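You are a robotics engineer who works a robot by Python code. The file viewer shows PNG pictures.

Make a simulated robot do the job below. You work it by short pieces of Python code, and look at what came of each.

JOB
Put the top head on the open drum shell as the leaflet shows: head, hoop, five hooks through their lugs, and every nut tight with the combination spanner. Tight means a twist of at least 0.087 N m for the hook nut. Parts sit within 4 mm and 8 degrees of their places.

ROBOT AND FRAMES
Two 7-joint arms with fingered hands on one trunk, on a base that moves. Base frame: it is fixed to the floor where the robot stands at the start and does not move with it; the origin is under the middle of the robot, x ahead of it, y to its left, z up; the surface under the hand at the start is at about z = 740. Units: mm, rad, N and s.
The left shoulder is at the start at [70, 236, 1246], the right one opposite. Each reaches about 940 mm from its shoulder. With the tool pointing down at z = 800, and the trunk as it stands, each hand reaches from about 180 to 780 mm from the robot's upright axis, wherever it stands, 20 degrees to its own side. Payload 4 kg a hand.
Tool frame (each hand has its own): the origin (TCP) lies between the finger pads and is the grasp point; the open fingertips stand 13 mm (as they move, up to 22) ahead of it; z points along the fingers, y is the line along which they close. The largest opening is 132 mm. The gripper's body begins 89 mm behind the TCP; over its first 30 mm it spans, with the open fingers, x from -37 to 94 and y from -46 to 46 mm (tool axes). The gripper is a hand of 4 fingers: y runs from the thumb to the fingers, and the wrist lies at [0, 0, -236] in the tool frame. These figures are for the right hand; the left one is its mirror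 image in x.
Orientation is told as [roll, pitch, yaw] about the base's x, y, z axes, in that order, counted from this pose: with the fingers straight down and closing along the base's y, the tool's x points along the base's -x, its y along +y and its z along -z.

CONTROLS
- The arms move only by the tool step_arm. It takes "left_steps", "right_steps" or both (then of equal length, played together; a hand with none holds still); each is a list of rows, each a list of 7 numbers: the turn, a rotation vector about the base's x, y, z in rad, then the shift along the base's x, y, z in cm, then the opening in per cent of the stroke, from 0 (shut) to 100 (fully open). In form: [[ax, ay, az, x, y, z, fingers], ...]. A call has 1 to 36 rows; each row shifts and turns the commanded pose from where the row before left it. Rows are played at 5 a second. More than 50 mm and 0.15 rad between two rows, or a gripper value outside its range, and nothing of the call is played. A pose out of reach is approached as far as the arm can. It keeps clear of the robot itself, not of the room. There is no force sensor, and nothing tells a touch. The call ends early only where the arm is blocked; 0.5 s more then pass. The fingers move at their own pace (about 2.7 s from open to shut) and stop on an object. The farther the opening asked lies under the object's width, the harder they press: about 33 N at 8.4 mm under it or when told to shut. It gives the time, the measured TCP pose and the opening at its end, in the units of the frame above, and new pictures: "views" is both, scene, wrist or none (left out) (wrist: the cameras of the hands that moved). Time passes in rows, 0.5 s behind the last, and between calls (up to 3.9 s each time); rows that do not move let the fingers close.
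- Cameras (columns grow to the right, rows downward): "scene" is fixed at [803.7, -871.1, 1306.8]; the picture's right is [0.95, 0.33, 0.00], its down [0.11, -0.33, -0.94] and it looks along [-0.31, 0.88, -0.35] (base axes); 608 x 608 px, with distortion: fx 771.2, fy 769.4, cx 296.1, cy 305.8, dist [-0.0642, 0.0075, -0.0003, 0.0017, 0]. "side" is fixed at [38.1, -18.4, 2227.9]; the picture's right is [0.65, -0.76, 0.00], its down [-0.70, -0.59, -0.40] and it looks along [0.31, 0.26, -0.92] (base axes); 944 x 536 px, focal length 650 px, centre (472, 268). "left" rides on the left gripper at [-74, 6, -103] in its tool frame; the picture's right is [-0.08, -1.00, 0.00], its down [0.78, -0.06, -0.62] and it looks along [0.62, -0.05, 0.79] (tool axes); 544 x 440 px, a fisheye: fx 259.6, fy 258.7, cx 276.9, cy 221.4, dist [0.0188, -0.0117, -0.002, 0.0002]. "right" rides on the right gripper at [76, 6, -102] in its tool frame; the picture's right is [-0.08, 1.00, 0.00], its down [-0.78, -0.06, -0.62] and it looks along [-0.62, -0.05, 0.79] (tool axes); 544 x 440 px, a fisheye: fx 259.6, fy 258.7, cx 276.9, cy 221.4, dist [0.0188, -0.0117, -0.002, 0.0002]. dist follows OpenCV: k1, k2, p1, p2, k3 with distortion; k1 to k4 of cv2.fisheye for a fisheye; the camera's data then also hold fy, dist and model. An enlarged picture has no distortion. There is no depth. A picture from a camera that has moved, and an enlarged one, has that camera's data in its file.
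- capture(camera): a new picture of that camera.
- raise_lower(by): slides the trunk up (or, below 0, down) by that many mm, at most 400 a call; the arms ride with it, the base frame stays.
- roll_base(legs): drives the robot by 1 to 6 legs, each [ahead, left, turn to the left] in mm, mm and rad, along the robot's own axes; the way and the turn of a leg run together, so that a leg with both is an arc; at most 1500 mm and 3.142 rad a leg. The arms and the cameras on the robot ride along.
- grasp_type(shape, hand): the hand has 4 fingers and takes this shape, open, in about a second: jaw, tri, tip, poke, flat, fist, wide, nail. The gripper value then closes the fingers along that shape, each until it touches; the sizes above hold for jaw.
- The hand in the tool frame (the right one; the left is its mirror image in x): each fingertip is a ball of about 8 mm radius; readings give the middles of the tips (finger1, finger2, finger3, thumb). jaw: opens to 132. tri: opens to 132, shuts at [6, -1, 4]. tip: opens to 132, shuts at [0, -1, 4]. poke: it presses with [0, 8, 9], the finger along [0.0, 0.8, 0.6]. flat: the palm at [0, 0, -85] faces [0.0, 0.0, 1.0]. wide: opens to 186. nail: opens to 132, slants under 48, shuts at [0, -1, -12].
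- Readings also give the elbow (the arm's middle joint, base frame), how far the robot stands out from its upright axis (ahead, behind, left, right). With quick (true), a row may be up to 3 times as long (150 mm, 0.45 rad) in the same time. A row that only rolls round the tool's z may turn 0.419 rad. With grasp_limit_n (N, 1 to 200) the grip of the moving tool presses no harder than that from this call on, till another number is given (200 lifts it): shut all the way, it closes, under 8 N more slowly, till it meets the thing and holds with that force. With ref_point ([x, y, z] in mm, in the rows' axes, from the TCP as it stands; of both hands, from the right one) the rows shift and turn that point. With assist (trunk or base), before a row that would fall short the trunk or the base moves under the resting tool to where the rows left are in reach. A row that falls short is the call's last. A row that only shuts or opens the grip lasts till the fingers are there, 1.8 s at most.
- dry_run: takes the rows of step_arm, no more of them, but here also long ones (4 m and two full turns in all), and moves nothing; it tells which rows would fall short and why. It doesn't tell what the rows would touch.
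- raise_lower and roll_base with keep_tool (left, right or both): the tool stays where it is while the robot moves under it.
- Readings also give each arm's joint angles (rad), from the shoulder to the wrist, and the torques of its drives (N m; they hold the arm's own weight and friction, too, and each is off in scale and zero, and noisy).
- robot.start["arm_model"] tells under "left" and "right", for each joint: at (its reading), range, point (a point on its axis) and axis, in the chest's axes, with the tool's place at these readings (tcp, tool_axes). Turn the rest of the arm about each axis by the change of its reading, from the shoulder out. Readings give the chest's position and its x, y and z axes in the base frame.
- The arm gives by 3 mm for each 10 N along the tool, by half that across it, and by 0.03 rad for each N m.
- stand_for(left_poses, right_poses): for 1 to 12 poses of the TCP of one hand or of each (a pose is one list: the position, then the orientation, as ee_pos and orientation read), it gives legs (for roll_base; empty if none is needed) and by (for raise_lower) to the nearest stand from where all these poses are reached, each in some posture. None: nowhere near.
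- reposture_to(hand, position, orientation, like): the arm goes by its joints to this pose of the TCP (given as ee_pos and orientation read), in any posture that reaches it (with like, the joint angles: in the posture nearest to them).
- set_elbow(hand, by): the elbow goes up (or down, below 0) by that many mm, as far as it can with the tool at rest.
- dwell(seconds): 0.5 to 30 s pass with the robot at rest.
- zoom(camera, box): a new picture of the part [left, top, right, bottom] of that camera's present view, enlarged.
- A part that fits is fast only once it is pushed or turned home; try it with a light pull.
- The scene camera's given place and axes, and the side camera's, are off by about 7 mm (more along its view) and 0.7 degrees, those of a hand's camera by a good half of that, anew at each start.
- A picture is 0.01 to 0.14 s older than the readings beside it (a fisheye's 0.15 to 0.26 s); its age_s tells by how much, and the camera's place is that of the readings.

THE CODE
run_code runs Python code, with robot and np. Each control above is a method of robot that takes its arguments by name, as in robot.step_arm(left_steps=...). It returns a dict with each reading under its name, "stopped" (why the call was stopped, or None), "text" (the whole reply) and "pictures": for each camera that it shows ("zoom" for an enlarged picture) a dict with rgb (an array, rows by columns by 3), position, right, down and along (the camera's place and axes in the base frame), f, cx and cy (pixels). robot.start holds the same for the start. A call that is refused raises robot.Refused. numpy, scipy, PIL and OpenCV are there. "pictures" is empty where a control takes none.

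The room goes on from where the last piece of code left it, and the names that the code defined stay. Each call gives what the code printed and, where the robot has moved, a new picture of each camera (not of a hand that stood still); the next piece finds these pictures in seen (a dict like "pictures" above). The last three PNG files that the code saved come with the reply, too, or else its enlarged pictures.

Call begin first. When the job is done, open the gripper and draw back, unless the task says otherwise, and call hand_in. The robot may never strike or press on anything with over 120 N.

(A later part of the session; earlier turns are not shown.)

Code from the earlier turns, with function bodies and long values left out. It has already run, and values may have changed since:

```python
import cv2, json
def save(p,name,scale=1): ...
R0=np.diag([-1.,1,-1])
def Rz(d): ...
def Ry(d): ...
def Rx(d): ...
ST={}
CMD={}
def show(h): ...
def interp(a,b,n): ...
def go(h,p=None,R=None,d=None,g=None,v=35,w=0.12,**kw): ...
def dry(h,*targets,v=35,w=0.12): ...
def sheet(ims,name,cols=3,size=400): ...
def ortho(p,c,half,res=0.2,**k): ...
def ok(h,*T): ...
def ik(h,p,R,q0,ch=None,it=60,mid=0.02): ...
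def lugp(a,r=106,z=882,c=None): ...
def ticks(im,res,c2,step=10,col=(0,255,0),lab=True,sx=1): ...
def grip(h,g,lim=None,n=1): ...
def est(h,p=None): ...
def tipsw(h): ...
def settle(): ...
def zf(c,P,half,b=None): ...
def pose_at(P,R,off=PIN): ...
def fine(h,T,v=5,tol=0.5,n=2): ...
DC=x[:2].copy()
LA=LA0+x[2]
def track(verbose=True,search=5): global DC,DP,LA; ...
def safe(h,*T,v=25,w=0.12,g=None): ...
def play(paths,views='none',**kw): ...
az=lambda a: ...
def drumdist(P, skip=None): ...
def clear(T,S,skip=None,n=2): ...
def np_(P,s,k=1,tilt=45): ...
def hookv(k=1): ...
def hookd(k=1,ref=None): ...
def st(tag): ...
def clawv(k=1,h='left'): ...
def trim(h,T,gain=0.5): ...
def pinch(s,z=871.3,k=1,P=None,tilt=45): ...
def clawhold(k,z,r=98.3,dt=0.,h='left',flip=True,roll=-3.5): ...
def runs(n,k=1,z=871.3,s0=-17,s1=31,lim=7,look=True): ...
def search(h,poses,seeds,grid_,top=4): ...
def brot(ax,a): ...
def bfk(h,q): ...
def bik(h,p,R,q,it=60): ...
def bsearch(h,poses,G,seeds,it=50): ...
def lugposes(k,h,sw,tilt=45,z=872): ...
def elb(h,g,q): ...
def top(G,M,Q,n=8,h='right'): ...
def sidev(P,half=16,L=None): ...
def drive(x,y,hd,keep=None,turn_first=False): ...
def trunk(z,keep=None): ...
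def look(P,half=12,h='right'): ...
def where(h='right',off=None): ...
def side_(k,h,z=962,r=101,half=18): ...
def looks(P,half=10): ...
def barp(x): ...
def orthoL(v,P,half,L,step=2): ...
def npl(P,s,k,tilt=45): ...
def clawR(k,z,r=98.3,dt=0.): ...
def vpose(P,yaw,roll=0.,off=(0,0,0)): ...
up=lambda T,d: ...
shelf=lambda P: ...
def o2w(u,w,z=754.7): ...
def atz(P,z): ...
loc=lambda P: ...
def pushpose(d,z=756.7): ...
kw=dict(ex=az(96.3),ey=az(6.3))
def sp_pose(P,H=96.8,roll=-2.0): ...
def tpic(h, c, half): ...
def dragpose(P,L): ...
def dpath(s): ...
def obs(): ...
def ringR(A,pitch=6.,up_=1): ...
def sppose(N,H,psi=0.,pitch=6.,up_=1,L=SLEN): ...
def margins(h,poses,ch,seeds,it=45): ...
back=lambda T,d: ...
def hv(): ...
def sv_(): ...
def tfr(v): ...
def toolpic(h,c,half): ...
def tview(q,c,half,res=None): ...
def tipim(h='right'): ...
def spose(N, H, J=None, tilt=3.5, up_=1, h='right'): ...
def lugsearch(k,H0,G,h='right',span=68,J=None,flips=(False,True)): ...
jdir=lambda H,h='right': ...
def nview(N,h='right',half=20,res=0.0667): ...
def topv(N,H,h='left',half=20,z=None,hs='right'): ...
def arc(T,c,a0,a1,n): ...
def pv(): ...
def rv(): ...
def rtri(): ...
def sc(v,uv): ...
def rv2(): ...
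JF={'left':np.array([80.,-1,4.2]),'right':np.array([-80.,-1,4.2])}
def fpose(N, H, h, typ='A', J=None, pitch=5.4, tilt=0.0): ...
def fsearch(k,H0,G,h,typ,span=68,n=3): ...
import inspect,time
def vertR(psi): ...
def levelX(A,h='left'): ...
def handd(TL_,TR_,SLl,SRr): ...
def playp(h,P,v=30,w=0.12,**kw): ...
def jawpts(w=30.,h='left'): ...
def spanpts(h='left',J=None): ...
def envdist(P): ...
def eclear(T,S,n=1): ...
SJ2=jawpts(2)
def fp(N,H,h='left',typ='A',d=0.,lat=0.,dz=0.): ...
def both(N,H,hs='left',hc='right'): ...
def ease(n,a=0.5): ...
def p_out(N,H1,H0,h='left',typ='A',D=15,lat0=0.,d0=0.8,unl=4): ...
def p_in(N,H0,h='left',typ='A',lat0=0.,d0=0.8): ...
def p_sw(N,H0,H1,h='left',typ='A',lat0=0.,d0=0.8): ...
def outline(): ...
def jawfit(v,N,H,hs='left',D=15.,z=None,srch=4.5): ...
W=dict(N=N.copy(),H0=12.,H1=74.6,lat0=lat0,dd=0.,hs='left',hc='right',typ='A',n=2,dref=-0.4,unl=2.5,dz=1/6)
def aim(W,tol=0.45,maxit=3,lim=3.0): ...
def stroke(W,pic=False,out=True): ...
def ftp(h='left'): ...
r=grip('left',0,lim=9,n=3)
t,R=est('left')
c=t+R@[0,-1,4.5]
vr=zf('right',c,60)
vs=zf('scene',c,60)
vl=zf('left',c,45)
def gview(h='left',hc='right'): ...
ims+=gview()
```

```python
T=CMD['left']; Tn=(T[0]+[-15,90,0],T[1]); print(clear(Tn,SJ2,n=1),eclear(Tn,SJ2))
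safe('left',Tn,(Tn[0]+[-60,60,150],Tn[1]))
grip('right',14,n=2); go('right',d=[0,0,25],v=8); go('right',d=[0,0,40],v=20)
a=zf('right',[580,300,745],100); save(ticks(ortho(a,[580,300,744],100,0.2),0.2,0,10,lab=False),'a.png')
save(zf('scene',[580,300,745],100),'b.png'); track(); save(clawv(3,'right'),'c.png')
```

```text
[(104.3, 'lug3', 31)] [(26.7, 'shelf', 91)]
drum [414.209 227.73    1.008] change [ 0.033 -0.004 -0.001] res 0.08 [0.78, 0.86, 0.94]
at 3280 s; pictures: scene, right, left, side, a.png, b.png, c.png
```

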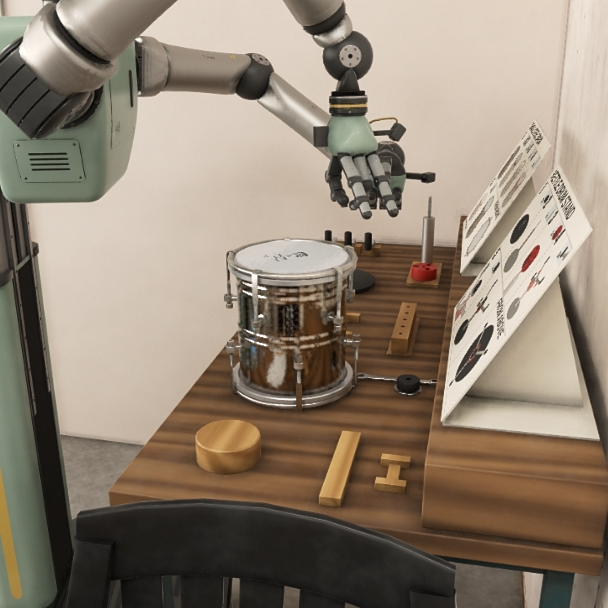

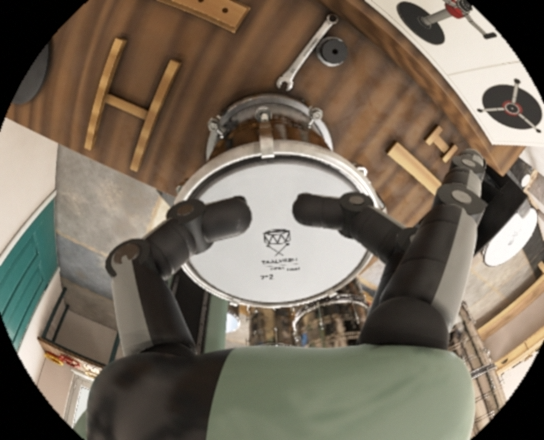

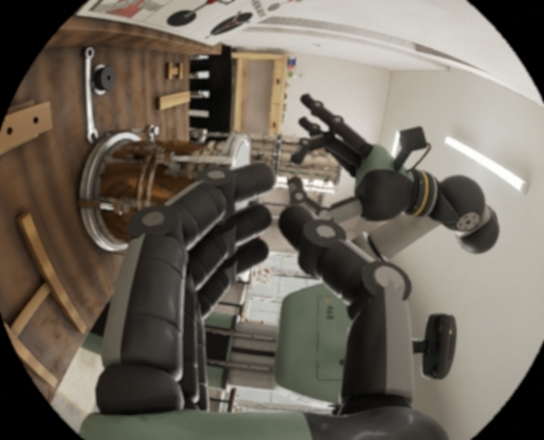

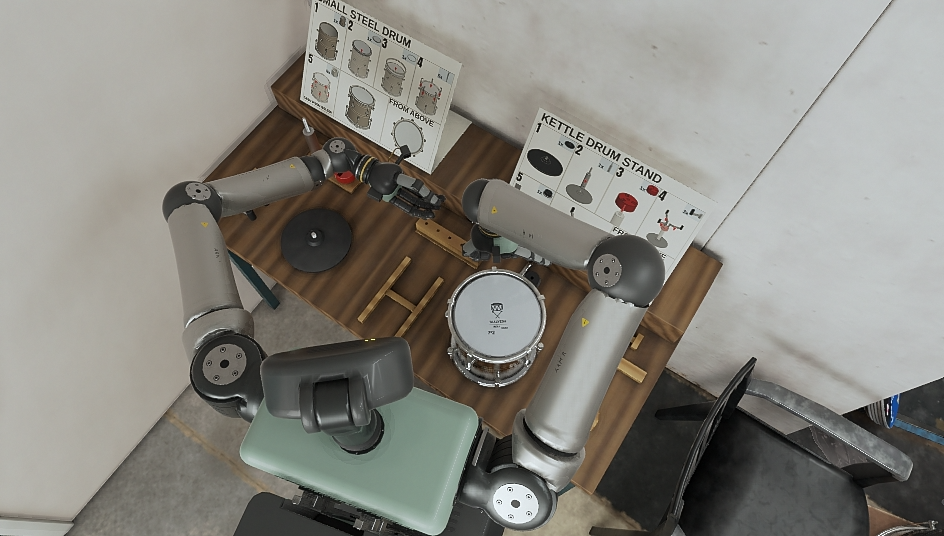

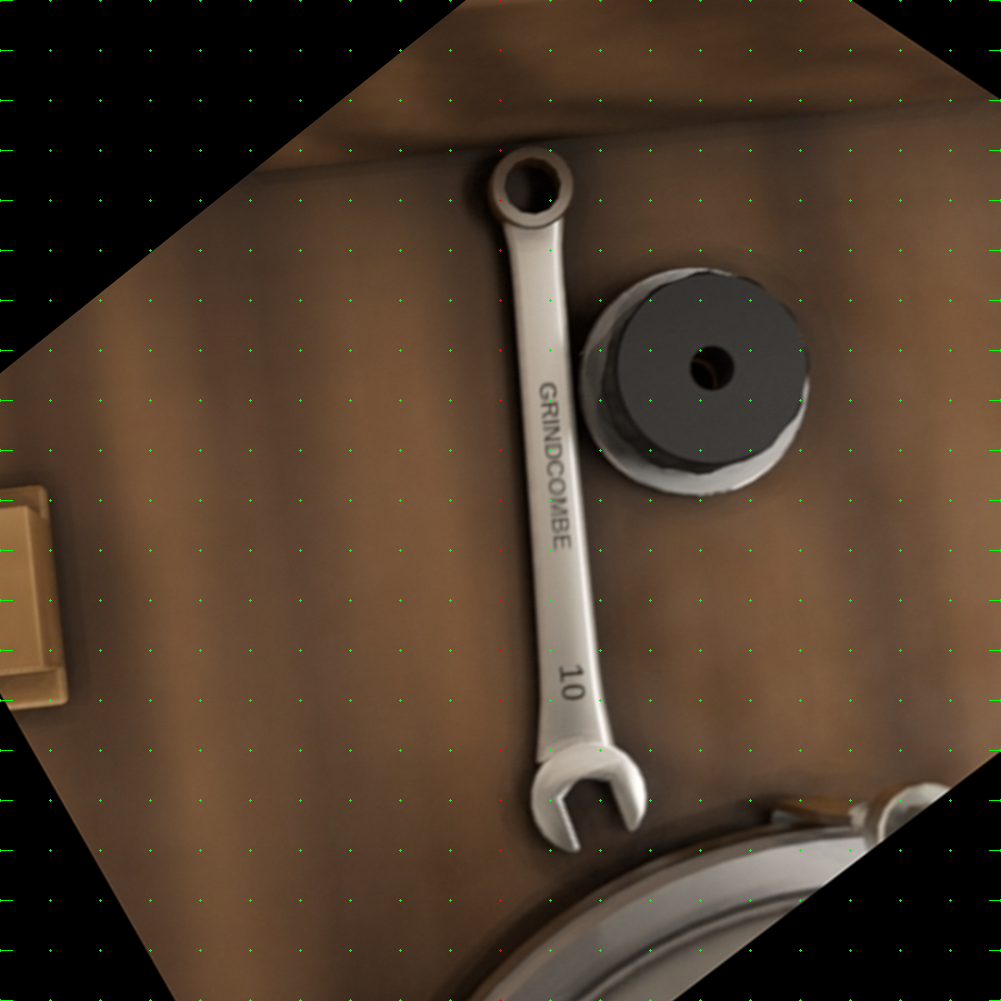

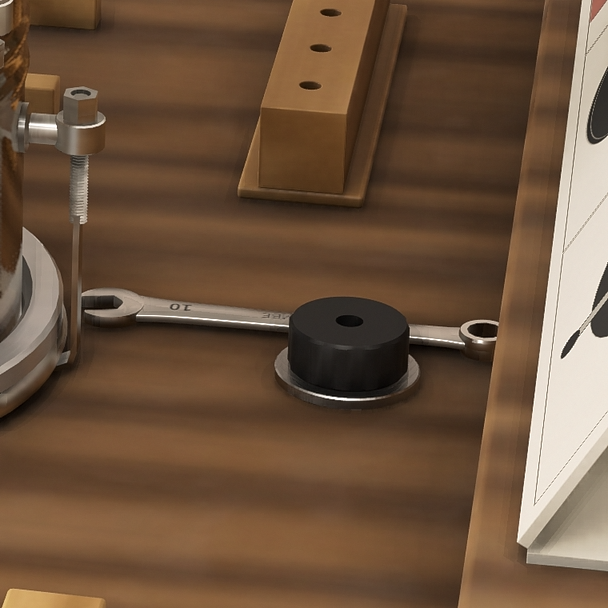

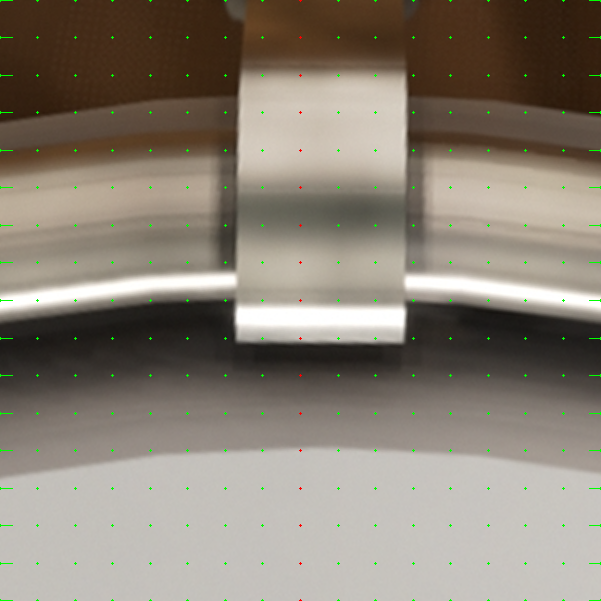

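```python
import linecache
SPJ=np.array([518.8,282.0,743.]); SPR=np.array([642.7,293.5,744.]); su=(SPR-SPJ)/np.linalg.norm(SPR-SPJ); SPaz=np.degrees(np.arctan2(su[1],su[0])); print(SPaz)
def nailpts(w=19.,sq=False,h='right'):
    S=[]
    def cap_(a,b,ra,rb,n=5):
        for s in np.linspace(0,1,n): S.append([*(np.array(a)*(1-s)+np.array(b)*s),ra*(1-s)+rb*s])
    d=w/2
    cap_((0,-12-d,-12),(0,-28-d,-22),9.3,11); cap_((0,-28-d,-22),(0,-47-0.7*d,-48),11,12.5); cap_((0,-47-0.7*d,-48),(0,-30,-92),12.5,12)
    cap_((0,7+d,-11),(0,27+d,-17),8,10); cap_((0,27+d,-17),(0,45+0.7*d,-45),10,11); cap_((0,45+0.7*d,-45),(0,27,-92),11,11)
    for x in (-23,23):
        if sq: cap_((x,30,-92),(x,56,-47),11,11); cap_((x,56,-47),(x,70,-17),11,10); cap_((x,70,-17),(x,77,4),10,8.5)
        else: cap_((x,30,-92),(x,65,-53),11,11); cap_((x,65,-53),(x,87,-28),11,10); cap_((x,87,-28),(x,102,-11.7),10,8.5)
    for x in (-17,17):
        for y in (-27,0,27): cap_((x,y,-107),(x*0.8,y*0.5,-135),21,24,3)
    cap_((0,0,-150),(0,0,-236),33,45)
    for y in (-4,4): cap_((-50,y,-113),(-50,y,-128),12,12,2)
    cap_((78,6,-103),(88,6,-116),17,17,2)
    S=np.array(S)
    if h=='left': S[:,0]*=-1
    return S
def knobd(T,S):
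    P=T[0]+S[:,:3]@T[1].T; r=np.hypot(P[:,0]-604,P[:,1]-261)
    d=np.minimum(np.hypot(np.maximum(r-22.6,0),np.maximum(P[:,2]-744,0)),np.hypot(np.maximum(r-18,0),np.maximum(P[:,2]-762,0)))-S[:,3]; return round(d.min(),1),int(d.argmin())
def pickpose(P,yaw,tilt,roll=-2.5,z=741.6):
    R=Rz(yaw)@R0@Ry(tilt)@Rx(roll); return pose_at([P[0],P[1],z],R,np.array([0,-1.2,-3.]))
res=[]
for h in ('left','right'):
  So,Sq=nailpts(19,False,h),nailpts(2,True,h)
  for yaw in (SPaz,SPaz+180):
    for s in (35,40,45,50,55):
      for tilt in (-20,-15,-10,-5,0,5,10,15,20):
        T=pickpose(SPJ+su*s,yaw,tilt); m=[]
        for S_ in (So,Sq):
            P=T[0]+S_[:,:3]@T[1].T; e=envdist(P); e.pop('table'); L=sorted((float((v-S_[:,3]).min()),k,int((v-S_[:,3]).argmin())) for k,v in e.items())
            m+=[clear(T,S_,n=1)[0],(round(L[0][0],1),)+L[0][1:],(knobd(T,S_)[0],'knob',knobd(T,S_)[1])]
        m.sort(); res.append((m[0][0],h,round(yaw),s,tilt,m[:3]))
res.sort(key=lambda r:-r[0])
for r in res[:14]: print(r[1:])
```

```text
5.302817185551482
('right', 185, 50, 5, [(1.5, 'hoop', 82), (1.5, 'hoop', 82), (5.5, 'shelf', 87)])
('right', 185, 55, 5, [(np.float64(1.2), 'knob', 19), (np.float64(1.8), 'knob', 18), (3.0, 'shelf', 87)])
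('right', 185, 40, 0, [(1.1, 'low2', 31), (1.4, 'shelf', 87), (1.4, 'shelf', 87)])
('left', 185, 35, -20, [(0.4, 'shelf', 83), (0.4, 'shelf', 83), (3.0, 'lug3', 88)])
('left', 185, 45, -15, [(-0.7, 'shelf', 83), (-0.7, 'shelf', 83), (1.3, 'bead', 88)])
('right', 185, 45, 0, [(-2.1, 'shelf', 87), (-2.1, 'shelf', 87), (6.0, 'low2', 31)])
('left', 185, 40, -15, [(-2.7, 'bead', 88), (-2.7, 'bead', 88), (4.0, 'shelf', 83)])
('right', 185, 45, 5, [(-3.0, 'hoop', 82), (-3.0, 'hoop', 82), (8.7, 'shelf', 87)])
('left', 185, 55, -10, [(np.float64(-3.7), 'knob', 21), (np.float64(-1.8), 'knob', 18), (-1.4, 'bead', 88)])
('right', 185, 35, 0, [(-3.7, 'low2', 31), (-2.9, 'low2', 31), (5.5, 'shelf', 87)])
('right', 185, 50, 0, [(-4.5, 'shelf', 87), (-4.5, 'shelf', 87), (np.float64(4.9), 'knob', 19)])
('left', 185, 40, -20, [(-4.6, 'shelf', 83), (-4.6, 'shelf', 83), (np.float64(5.0), 'knob', 36)])
('left', 185, 50, -15, [(-5.0, 'shelf', 83), (-5.0, 'shelf', 83), (np.float64(-0.8), 'knob', 21)])
('right', 185, 55, 0, [(-5.2, 'shelf', 87), (-5.2, 'shelf', 87), (np.float64(-0.1), 'knob', 19)])
at 3280 s; pictures: none, as the robot has not moved
```

```python
def alld(P):
    e=envdist(P); e.pop('table'); d=drumdist(P); r=np.hypot(P[:,0]-604,P[:,1]-261)
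    k=np.minimum(np.hypot(np.maximum(r-22.6,0),np.maximum(P[:,2]-744,0)),np.hypot(np.maximum(r-18,0),np.maximum(P[:,2]-762,0)))
    kb=np.hypot(np.maximum(np.hypot(P[:,0]-395,P[:,1]-690)-80,0),np.maximum(P[:,2]-760,0))
    return np.min(list(e.values())+list(d.values())+[k,kb],0)
t0=time.time(); res=[]
C=np.array([(x,y) for x in range(470,631,10) for y in range(290,421,10)],float)
for a in range(-90,91,10):
    u=az(a); sp=np.array([[-55,13],[-30,6],[-10,6],[10,6],[30,6],[50,6],[69,9]],float)
    P=np.c_[C,np.full(len(C),744.)][:,None]+sp[None,:,:1]*u; ds=(alld(P.reshape(-1,3)).reshape(len(C),-1)-sp[:,1]).min(1); Cg=C[ds>-1]
    if not len(Cg): continue
    for h in ('left','right'):
        S_=np.r_[nailpts(19,False,h),nailpts(2,True,h)[30:60]]
        for yaw in (a,a+180):
            for tilt in (-15,0,15):
                T=pickpose([0,0],yaw,tilt); Q=T[0]+S_[:,:3]@T[1].T; P=np.c_[Cg,np.zeros(len(Cg))][:,None]+Q[None]
                m=(alld(P.reshape(-1,3)).reshape(len(Cg),-1)-S_[:,3]).min(1); i=m.argmax(); res.append((round(m[i],1),h,a,yaw,tilt,Cg[i]))
res.sort(key=lambda r:-r[0]); print(time.time()-t0)
for r in res[:30]: print(r)
```

```text
3.5625760555267334
(np.float64(10.8), 'left', 60, 60, 0, array([550., 320.]))
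(np.float64(5.9), 'left', 70, 70, 0, array([580., 320.]))
(np.float64(5.9), 'right', 70, 70, 0, array([580., 320.]))
(np.float64(5.8), 'left', 70, 70, -15, array([580., 330.]))
(np.float64(4.8), 'left', 60, 60, 15, array([560., 310.]))
(np.float64(4.8), 'right', 60, 60, 15, array([560., 310.]))
(np.float64(3.7), 'left', 70, 70, 15, array([570., 320.]))
(np.float64(3.7), 'right', 70, 70, 15, array([570., 320.]))
(np.float64(3.4), 'left', 80, 80, -15, array([580., 340.]))
(np.float64(3.4), 'right', 80, 80, -15, array([580., 340.]))
(np.float64(2.6), 'right', 20, 200, 0, array([520., 360.]))
(np.float64(2.2), 'left', -80, -80, -15, array([530., 320.]))
(np.float64(2.2), 'right', -80, -80, -15, array([530., 320.]))
(np.float64(2.0), 'right', 70, 70, -15, array([580., 320.]))
(np.float64(1.3), 'right', 60, 60, 0, array([590., 310.]))
(np.float64(1.3), 'left', 80, 80, 0, array([580., 330.]))
(np.float64(1.3), 'right', 80, 80, 0, array([580., 330.]))
(np.float64(0.6), 'left', 60, 60, -15, array([590., 310.]))
(np.float64(0.5), 'left', -10, 170, 0, array([570., 300.]))
(np.float64(-0.2), 'right', 0, 180, 0, array([560., 300.]))
(np.float64(-0.6), 'left', -90, 90, 0, array([510., 370.]))
(np.float64(-0.6), 'right', -90, 90, 0, array([510., 370.]))
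(np.float64(-0.6), 'left', 90, 90, 0, array([510., 370.]))
(np.float64(-0.6), 'right', 90, 90, 0, array([510., 370.]))
(np.float64(-1.0), 'left', -10, -10, 0, array([480., 380.]))
(np.float64(-1.0), 'right', -10, -10, 0, array([480., 380.]))
(np.float64(-1.1), 'left', 50, 50, 0, array([550., 330.]))
(np.float64(-1.1), 'right', 60, 60, -15, array([590., 310.]))
(np.float64(-1.7), 'left', 80, 80, 15, array([580., 330.]))
(np.float64(-1.7), 'right', 80, 80, 15, array([580., 330.]))
at 3280 s; pictures: none, as the robot has not moved
```

```python
PN=SPJ+su*49; TP=pickpose(PN,SPaz+180,6); print(TP[0],TP[1][:,2])
Th=up(TP,190); So=nailpts(19,False,'right')
print(clear(Th,So),eclear(Th,So),handd(CMD['left'],Th,SJ2,So))
safe('right',(np.array([560,285,1030.]),TP[1]),Th,v=25); settle(); show('right'); print(ST['right_elbow'],ST['right_fingertips'])
t,R=est('right'); c=t+R@[10,0,-130]; v=zf('scene',c,150)
im=ortho(v,c,150,0.3,ex=R[:,0],ey=R[:,2]); im=ticks(im,0.3,0,10,lab=False)
for p in So: cv2.circle(im,(int(500+(p[0]-10)/0.3),int(500+(p[2]+130)/0.3)),int(p[3]/0.3),(255,255,0),1) if abs(p[1])<8 and p[2]<-100 else None
save(im,'a.png')
```

```text
[568.018 285.233 738.671] [ 0.108 -0.034 -0.994]
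[(21.0, 'hoop', 36), (32.2, 'hook2', 42)] [(115.7, 'leaflet', 88)] 122.75266227811323
right pos [568.4 284.8 929.8] ori [   2.349    6.303 -174.58 ] w 18.9 err [ 0.382 -0.433  1.129] [ 0.178 -0.287  0.133] q [ 2.021  0.222 -2.234  1.667 -1.033  0.278 -1.48 ]
[467.2, 43.4, 1370.3] [[23.2, 101.1, -9.6], [1.1, 16.3, -10.6], [-22.7, 102.5, -12.3], [-0.4, -18.9, -12.5]]
at 3284 s; pictures: scene, right, side, a.png
```

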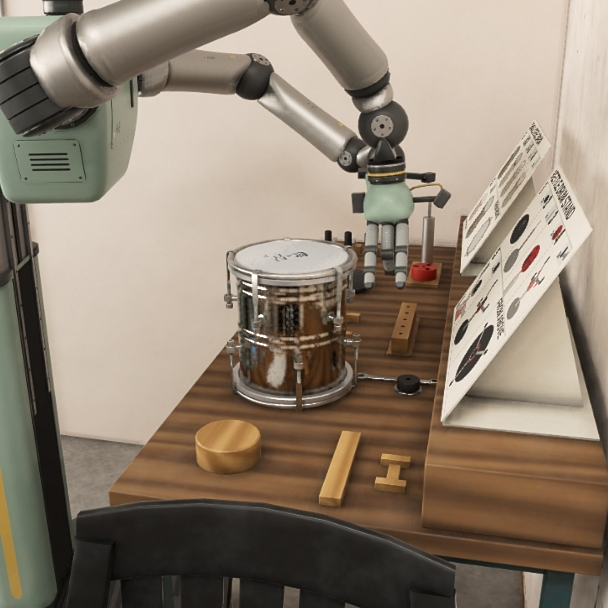

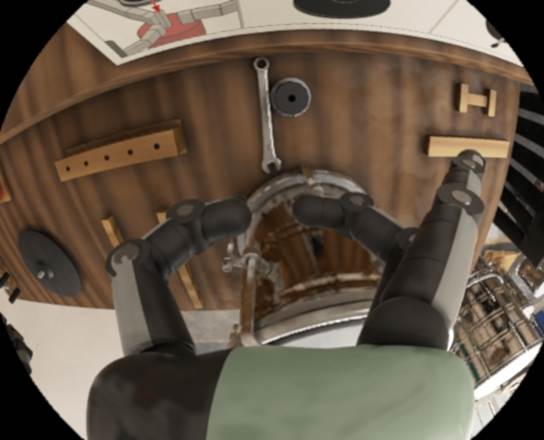

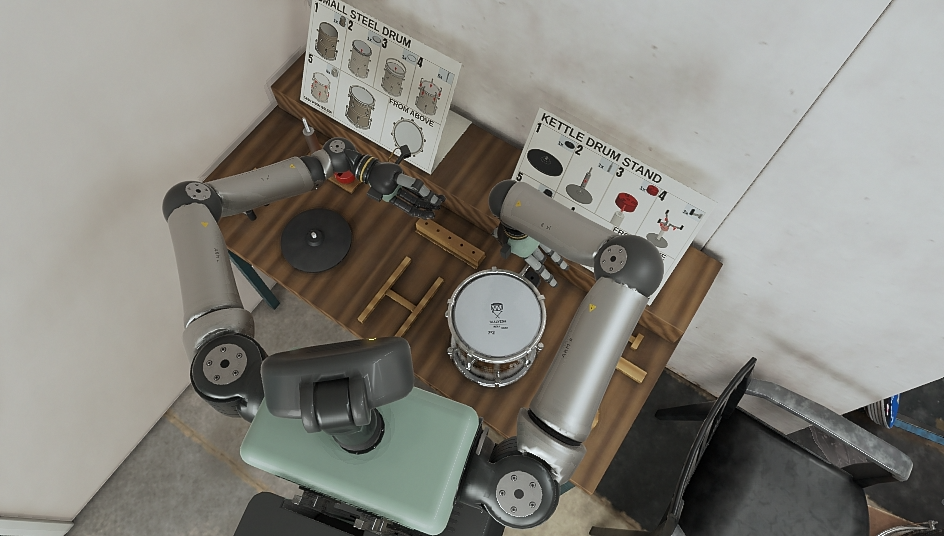

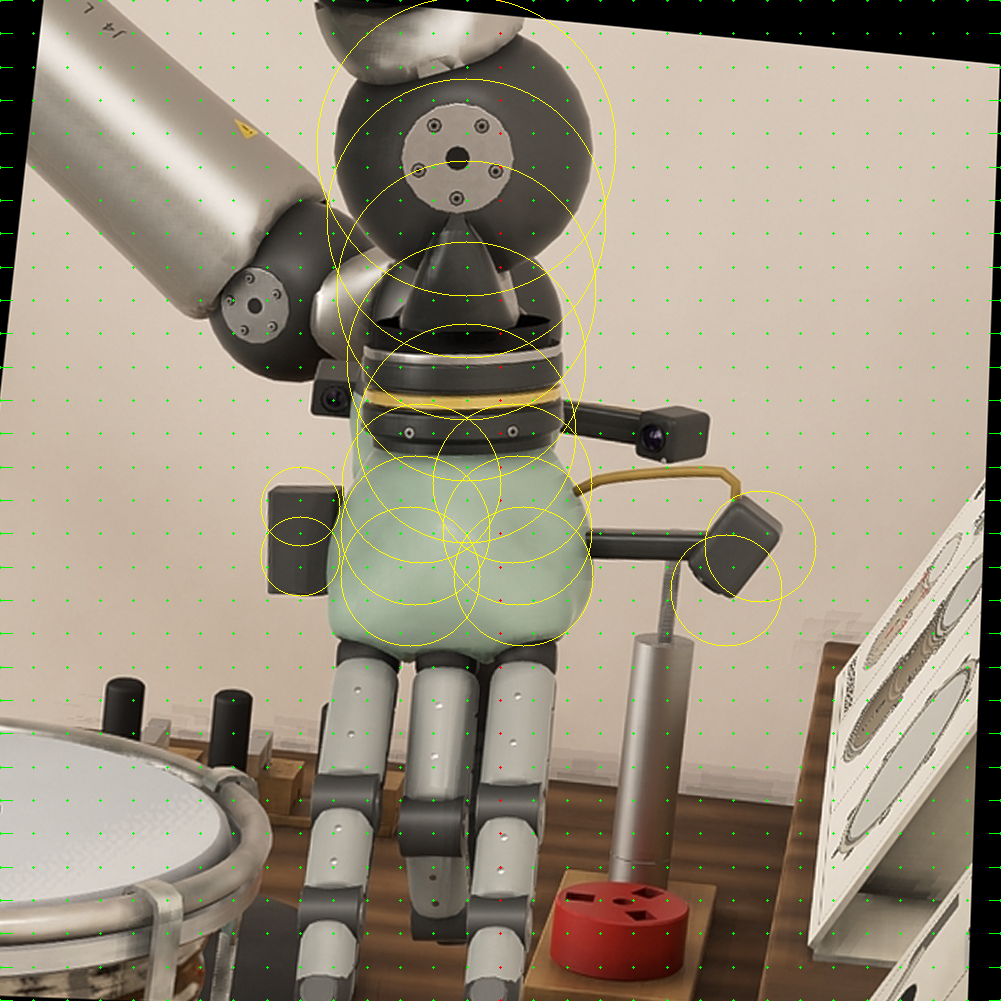

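```python
def slim(S,h='right'):
    S=S.copy(); sg=1 if h=='right' else -1
    S[-2]=[sg*79,6,-111,10]; S[-1]=[sg*85,6,-120,10]
    S[-11:-6]=[[0,0,-150,30],[0,0,-165,31],[0,0,-180,30],[0,0,-205,24],[0,0,-236,40]]
    return S
So=slim(nailpts(19)); Sq=slim(nailpts(2,True))
def ecl2(T,S,n=1):
    P=T[0]+S[:,:3]@T[1].T; e=envdist(P); e.pop('table'); L=sorted((round(float((v-S[:,3]).min()),1),k,int((v-S[:,3]).argmin())) for k,v in e.items()); return L[:n]
PN=SPJ+su*50; TP=pickpose(PN,SPaz+180,2)
for dz in (190,150,120,90,60,30,0): print(dz,clear(up(TP,dz),So),ecl2(up(TP,dz),So),knobd(up(TP,dz),So),clear(up(TP,dz),Sq,n=1),knobd(up(TP,dz),Sq))
assert min(min(clear(up(TP,dz),So)[0][0],ecl2(up(TP,dz),So)[0][0]) for dz in range(0,190,10))>5
assert ok('right',up(TP,190),up(TP,100),TP)
go('right',*up(TP,190),v=10,w=0.05); go('right',*up(TP,70),v=12); print(fine('right',up(TP,22),v=7))
v=zf('right',PN,45); kw=dict(ex=Rz(-90)@su,ey=-su)
sheet([ticks(ortho(v,[*PN[:2],745.0],35,0.1,**kw),0.1,0,2,lab=False),zf('scene',[570,287,860],150)],'a.png',2,700)
```

```text
190 [(25.4, 'hoop', 37), (34.4, 'hook2', 43)] [(116.5, 'leaflet', 88)] (np.float64(171.2), 15) [(22.2, 'hoop', 36)] (np.float64(161.5), 59)
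150 [(19.7, 'hoop', 32), (26.3, 'hook3', 83)] [(88.9, 'shelf', 59)] (np.float64(131.4), 15) [(19.8, 'hoop', 32)] (np.float64(122.4), 59)
120 [(0.2, 'hoop', 85), (8.3, 'hook3', 83)] [(67.9, 'shelf', 59)] (np.float64(101.7), 15) [(0.2, 'hoop', 85)] (np.float64(93.7), 59)
90 [(-1.1, 'hoop', 86), (7.3, 'hook3', 84)] [(54.8, 'shelf', 59)] (np.float64(72.2), 15) [(-1.1, 'hoop', 86)] (np.float64(65.9), 59)
60 [(7.3, 'hook3', 84), (11.4, 'bead', 86)] [(51.7, 'shelf', 54)] (np.float64(43.3), 15) [(7.3, 'hook3', 84)] (np.float64(40.7), 59)
30 [(4.6, 'lug3', 84), (7.3, 'hook3', 84)] [(39.0, 'leaflet', 88)] (np.float64(17.1), 15) [(4.6, 'lug3', 84)] (np.float64(18.2), 17)
0 [(8.1, 'low2', 31), (8.7, 'hook3', 84)] [(13.5, 'shelf', 87)] (np.float64(5.4), 16) [(8.7, 'low2', 31)] (np.float64(5.4), 19)
Traceback (most recent call last):
  File "code449", line 11, in <module>
    assert min(min(clear(up(TP,dz),So)[0][0],ecl2(up(TP,dz),So)[0][0]) for dz in range(0,190,10))>5
           ^^^^^^^^^^^^^^^^^^^^^^^^^^^^^^^^^^^^^^^^^^^^^^^^^^^^^^^^^^^^^^^^^^^^^^^^^^^^^^^^^^^^^^^^
AssertionError
at 3284 s; pictures: none, as the robot has not moved
```

```python
def off(T,dx,dz): return (T[0]+su*dx+[0,0,dz],T[1])
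way=[(14,190),(14,50),(8,32),(4,20),(1,10),(0,0)]
PP=[]
for a,b in zip(way[:-1],way[1:]): PP+=interp(off(TP,*a),off(TP,*b),max(2,(a[1]-b[1])//8))
m=np.array([[clear(T,So)[0][0],ecl2(T,So)[0][0],knobd(T,So)[0]] for T in PP]); print(m.min(0)); assert m.min()>4
assert ok('right',*[off(TP,*w) for w in way])
go('right',*off(TP,*way[0]),v=10,w=0.05); go('right',*off(TP,*way[1]),v=12); go('right',*off(TP,*way[2]),v=6); print(fine('right',off(TP,*way[3]),v=4))
v=zf('right',PN,45); kw=dict(ex=Rz(-90)@su,ey=-su)
sheet([ticks(ortho(v,[*PN[:2],745.0],35,0.1,**kw),0.1,0,2,lab=False),zf('scene',[570,287,860],150)],'a.png',2,700)
```

```text
[ 5.6 13.5  5.4]
[ 0.281 -0.025  0.044]
at 3292 s; pictures: scene, right, side, a.png
```

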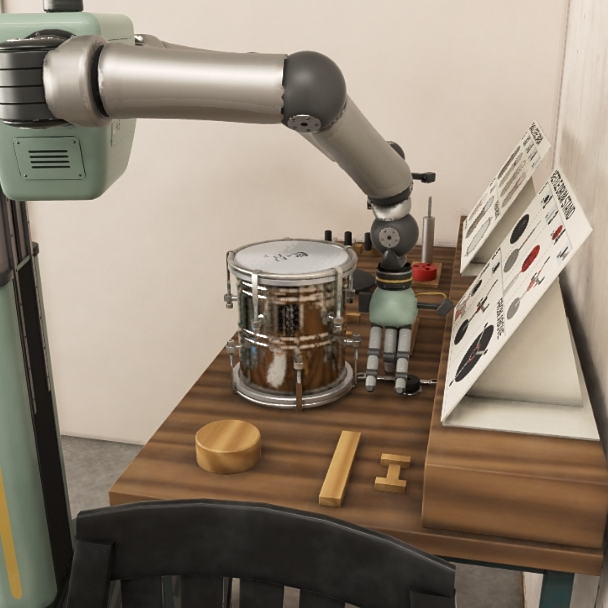

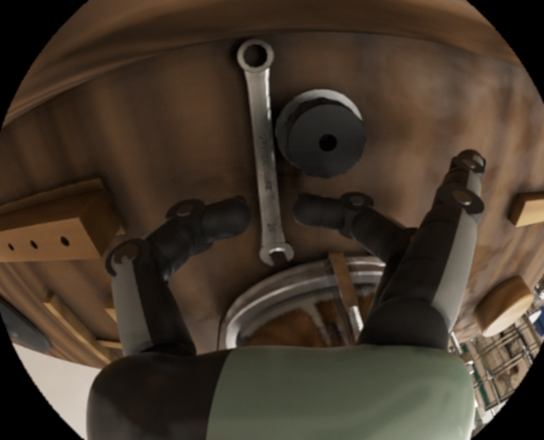

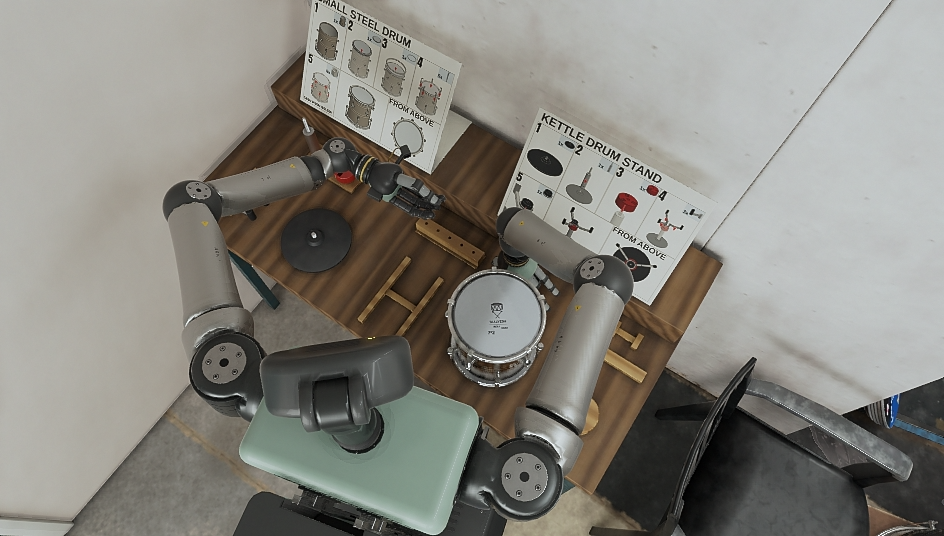

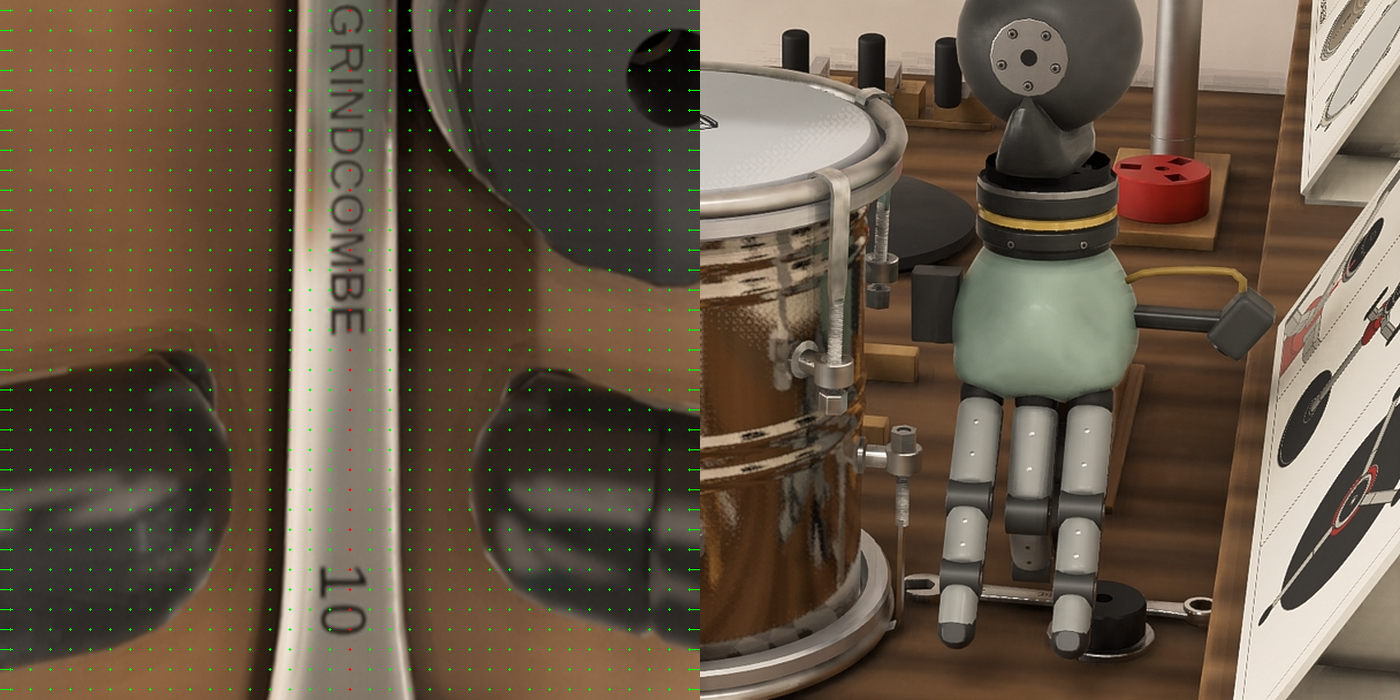

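```python
PN=PN+Rz(90)@su*0.6; TP=pickpose(PN,SPaz+180,2)
go('right',*off(TP,1,10),v=3); print(fine('right',up(TP,4),v=2)); go('right',*TP,v=1.5); settle(); print(tipsw('right')[[1,3]]-PN); show('right')
ims=[zf('right',PN,30)]
grip('right',0,5,4); settle(); ftp('right'); ims.append(zf('right',PN,30))
go('right',d=[0,0,7],v=2); settle(); ftp('right'); ims+=[zf('right',PN+[0,0,7],70),zf('scene',PN+[10,0,9],80)]
sheet(ims,'a.png',2,600)
```

```text
[ 0.017 -0.067  0.376]
[[  2.253 -17.7     6.329]
 [ -2.544  17.255   6.595]]
right pos [568.4 284.5 737.8] ori [   2.578    1.833 -174.638] w 18.9 err [-0.354 -1.404 -0.857] [-0.093  0.159  0.057] q [ 1.55   0.157 -2.229  1.297 -0.963  0.106 -1.686]
right w 4.4 fy [ 89.2   8.8  90.2 -14.1] fz [ -1.  -11.6  -2.3 -13.4] fx [ 22.5   0.  -22.9   0.1]
right w 4.4 fy [ 87.5   8.8  85.4 -14.3] fz [ -0.4 -11.6   0.  -12.3] fx [ 22.    0.  -23.5  -0.4]
at 3301 s; pictures: scene, right, side, a.png
```

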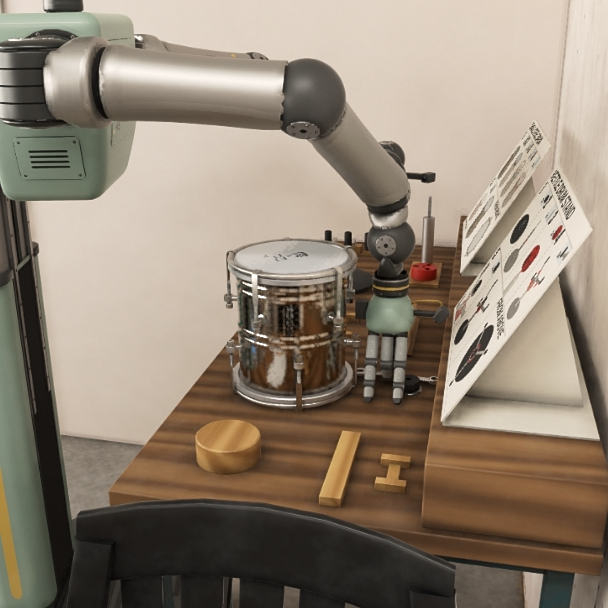

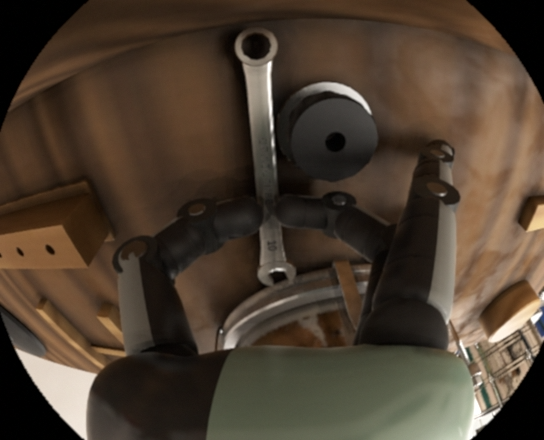

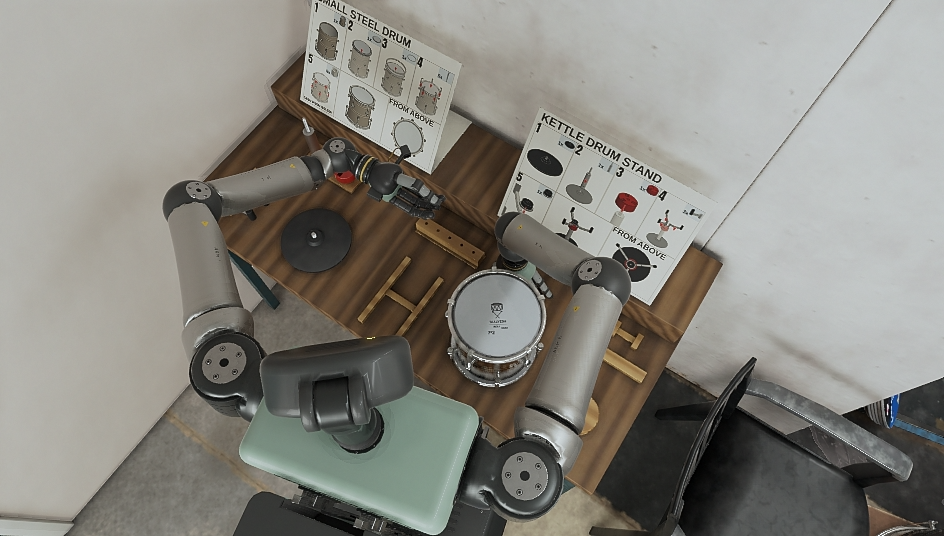

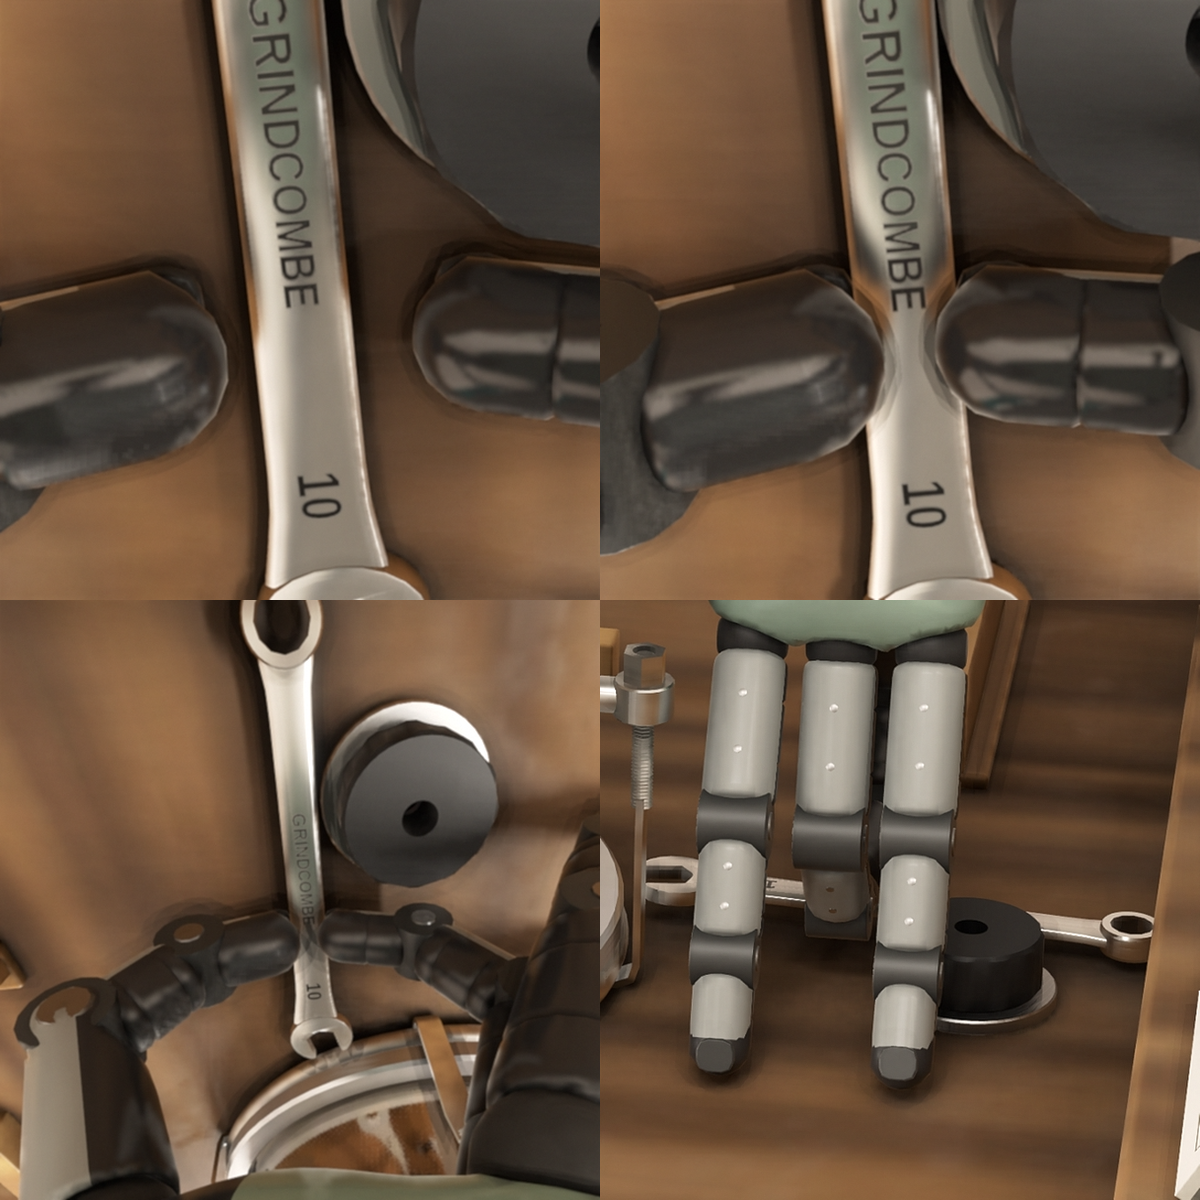

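```python
def pp(dx,dz,tilt,dy=0.): return pickpose(PN+su*dx+[0,dy,0],SPaz+180,tilt,z=741.6+dz)
way=[(0,7,2),(-1.5,16,0),(-2,30,-3),(-2,55,-7),(-2,100,-9),(-2,115,-9),(8,140,-7),(15,200,0)]
SPn=np.array([[74,-1.5,-5,8.2],[-50,-1.5,-5,11]])
PP=[]
for a,b in zip(way[:-1],way[1:]): PP+=interp(pp(*a),pp(*b),max(2,(b[1]-a[1])//6))
m=np.array([[clear(T,Sq)[0][0],ecl2(T,Sq)[0][0],knobd(T,Sq)[0],clear(T,SPn)[0][0],ecl2(T,SPn)[0][0]] for T in PP]); print(m.min(0),m[::4]); assert m[:,:3].min()>4
assert ok('right',*[pp(*w) for w in way])
PP=[]
for a,b in zip(way[:-1],way[1:]): PP+=interp(pp(*a),pp(*b),max(2,(b[1]-a[1])//(3 if b[1]<40 else 5)))
play({'right':PP}); settle(); ftp('right')
t,R=est('right'); c=t+R@[12,-1.5,-5]
sheet([zf('right',c,75),zf('scene',c,85)],'a.png',2,600); track()
```

```text
[ 5.1 23.2  7.1  1.8  0.6] [[  5.1  23.2   7.1   2.5   0.6]
 [ 13.   28.8  23.8  13.8   1.9]
 [ 19.6  32.9  39.   18.    2.2]
 [ 16.7  42.5  59.7  15.6   2.3]
 [ 18.8  54.6  84.9  15.5  11.8]
 [ 35.7  61.2 108.9  19.8  31.8]
 [ 36.8  77.8 133.3  25.3  42.5]
 [ 37.8  94.8 157.9  20.6  53.3]]
right w 4.3 fy [ 87.5   8.8  85.4 -14.3] fz [ -0.4 -11.6   0.  -12.3] fx [ 22.    0.  -23.5  -0.4]
drum [414.21  227.731   1.004] change [ 0.001  0.001 -0.004] res 0.08 [0.78, 0.86, 0.93]
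at 3310 s; pictures: scene, right, side, a.png
```

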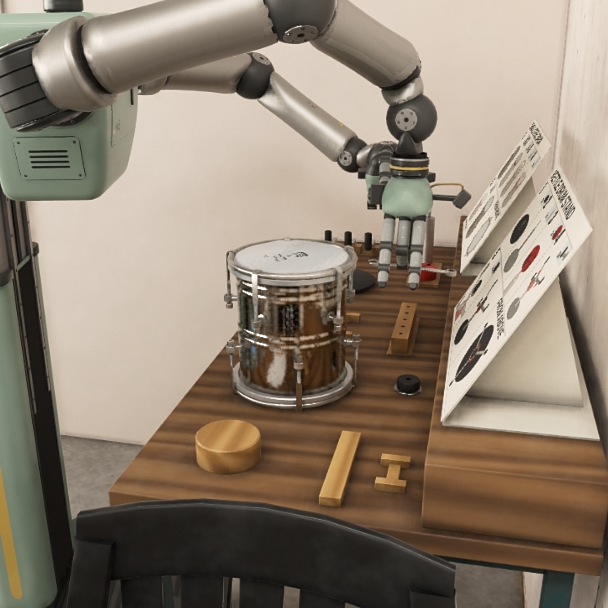

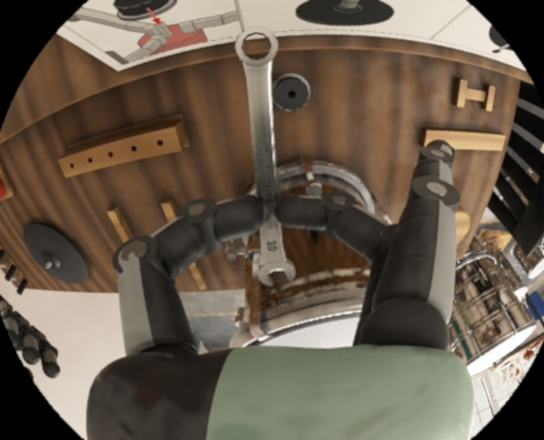

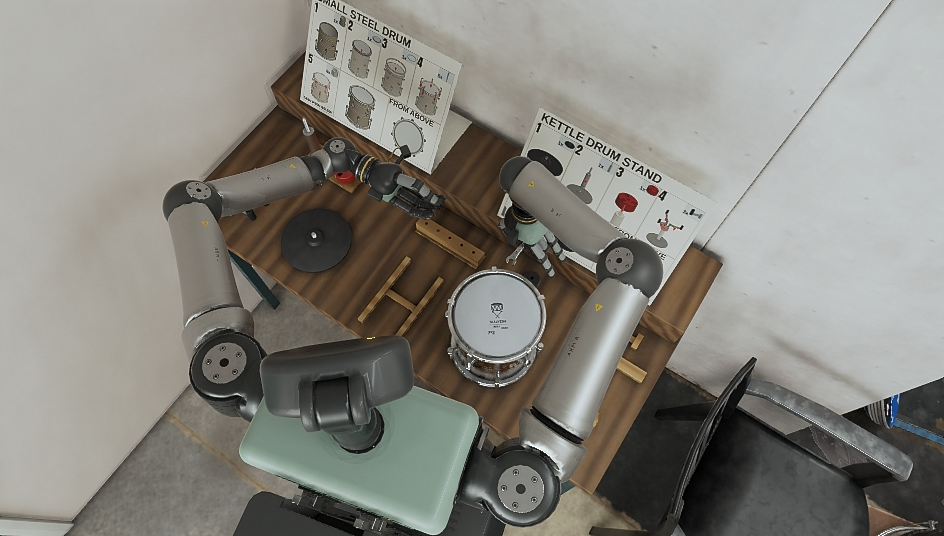

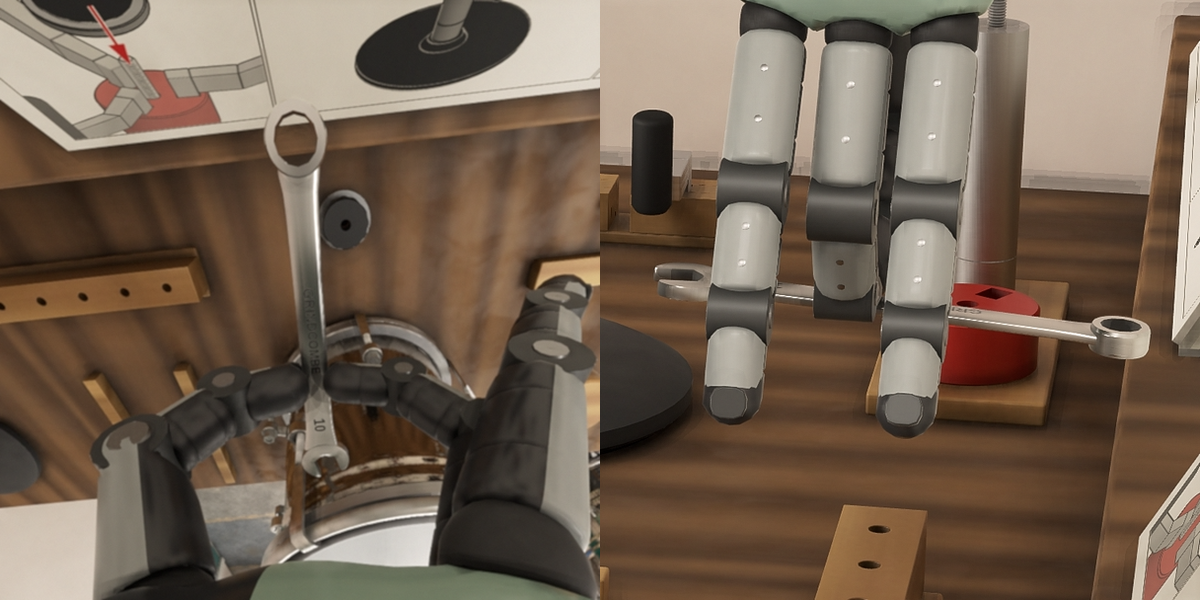

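```python
SJ2=slim(jawpts(2),'left'); JF['left']=np.array([101,-0.8,4.8]); SW=np.r_[SJ2,spanpts()]
N3=lugp(LA[3],105.7,873)
for H in (12,16,20,24,40,75,80,85,90,95):
    T=fp(N3,H); Tw=fp(N3,H,d=15); print(H,clear(T,SJ2,3,1),eclear(T,SW),eclear(Tw,SW),ik('left',*T,[1.1,0.5,-2.0,1.4,0.6,0.4,-2.0])[1:])
HP=np.array([470.,420,890]); HH=45.
TRh=pickpose(HP,HH+180,4,z=HP[2]-2); TLh=fp(HP-az(HH)*50,HH)
SJo=slim(jawpts(25),'left')
print(clear(TRh,Sq),handd(TLh,TRh,SJo,Sq),clear(TLh,SJo),eclear(TLh,SJo))
Tm=(np.array([540.,370,1000]),pickpose(HP,205,2)[1]); TLw=up(back(TLh,90),10)
print(CMD['left'][0],[round(handd(CMD['left'],T,SJ2,Sq)) for T in (Tm,TRh)],[round(handd(TLw,T,SJo,Sq)) for T in (Tm,TRh)])
print(dry('left',TLw,TLh)[:300]); print(dry('right',Tm,TRh)[:300])
```

```text
12 [(72.9, 'hook3', 16)] [(28.4, 'shelf', 57)] [(14.6, 'shelf', 57)] (np.float64(8.590473793797012e-13), np.float64(0.7061625533621594))
16 [(72.8, 'hook3', 16)] [(32.1, 'shelf', 55)] [(19.1, 'shelf', 56)] (np.float64(1.9203565150345799e-13), np.float64(0.7438016549925235))
20 [(72.8, 'hook3', 16)] [(34.9, 'shelf', 52)] [(23.2, 'shelf', 54)] (np.float64(3.3826350856261773e-13), np.float64(0.7704989343026114))
24 [(72.8, 'hook3', 16)] [(38.0, 'shelf', 52)] [(26.7, 'shelf', 52)] (np.float64(4.863452823311038e-13), np.float64(0.7959096500416116))
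40 [(72.7, 'hook3', 16)] [(49.8, 'block', 41)] [(46.3, 'shelf', 51)] (np.float64(4.0452450992289286e-13), np.float64(0.8699154441470951))
75 [(39.3, 'lug4', 87)] [(64.8, 'block', 54)] [(64.8, 'block', 54)] (np.float64(2.682831632446612e-13), np.float64(0.6372488374750773))
80 [(28.5, 'lug4', 88)] [(69.1, 'block', 52)] [(69.6, 'block', 52)] (np.float64(3.66244623218047e-13), np.float64(0.5559024984345133))
85 [(17.7, 'lug4', 87)] [(69.8, 'H', 57)] [(69.8, 'H', 41)] (np.float64(6.551187580856069e-13), np.float64(0.4584481450589841))
90 [(6.8, 'lug4', 87)] [(69.8, 'H', 57)] [(69.8, 'H', 41)] (np.float64(1.9143296845612518e-13), np.float64(0.3453794916375932))
95 [(-4.1, 'lug4', 87)] [(69.8, 'H', 57)] [(69.8, 'H', 57)] (np.float64(2.2707105623423047e-13), np.float64(0.22317026176703658))
[(34.5, 'lug3', 44), (37.9, 'hook3', 44)] 23.37282259459891 [(109.7, 'low3', 18), (116.8, 'lowrod3', 20)] [(68.8, 'block', 56)]
[ 506.519  477.669 1021.911] [37, -11] [149, 46]
every row is in reach
left fingertips at the last pose, as now bent (base frame): [[522.0, 473.0, 881.0], [505.0, 457.0, 881.0], [489.0, 440.0, 881.0], [506.0, 456.0, 901.0]]
every row is in reach
right fingertips at the last pose, as now bent (base frame): [[548.0, 374.0, 890.0], [476.0, 413.0, 897.0], [515.0, 342.0, 887.0], [460.0, 429.0, 897.0]]
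at 3310 s; pictures: scene, side
```

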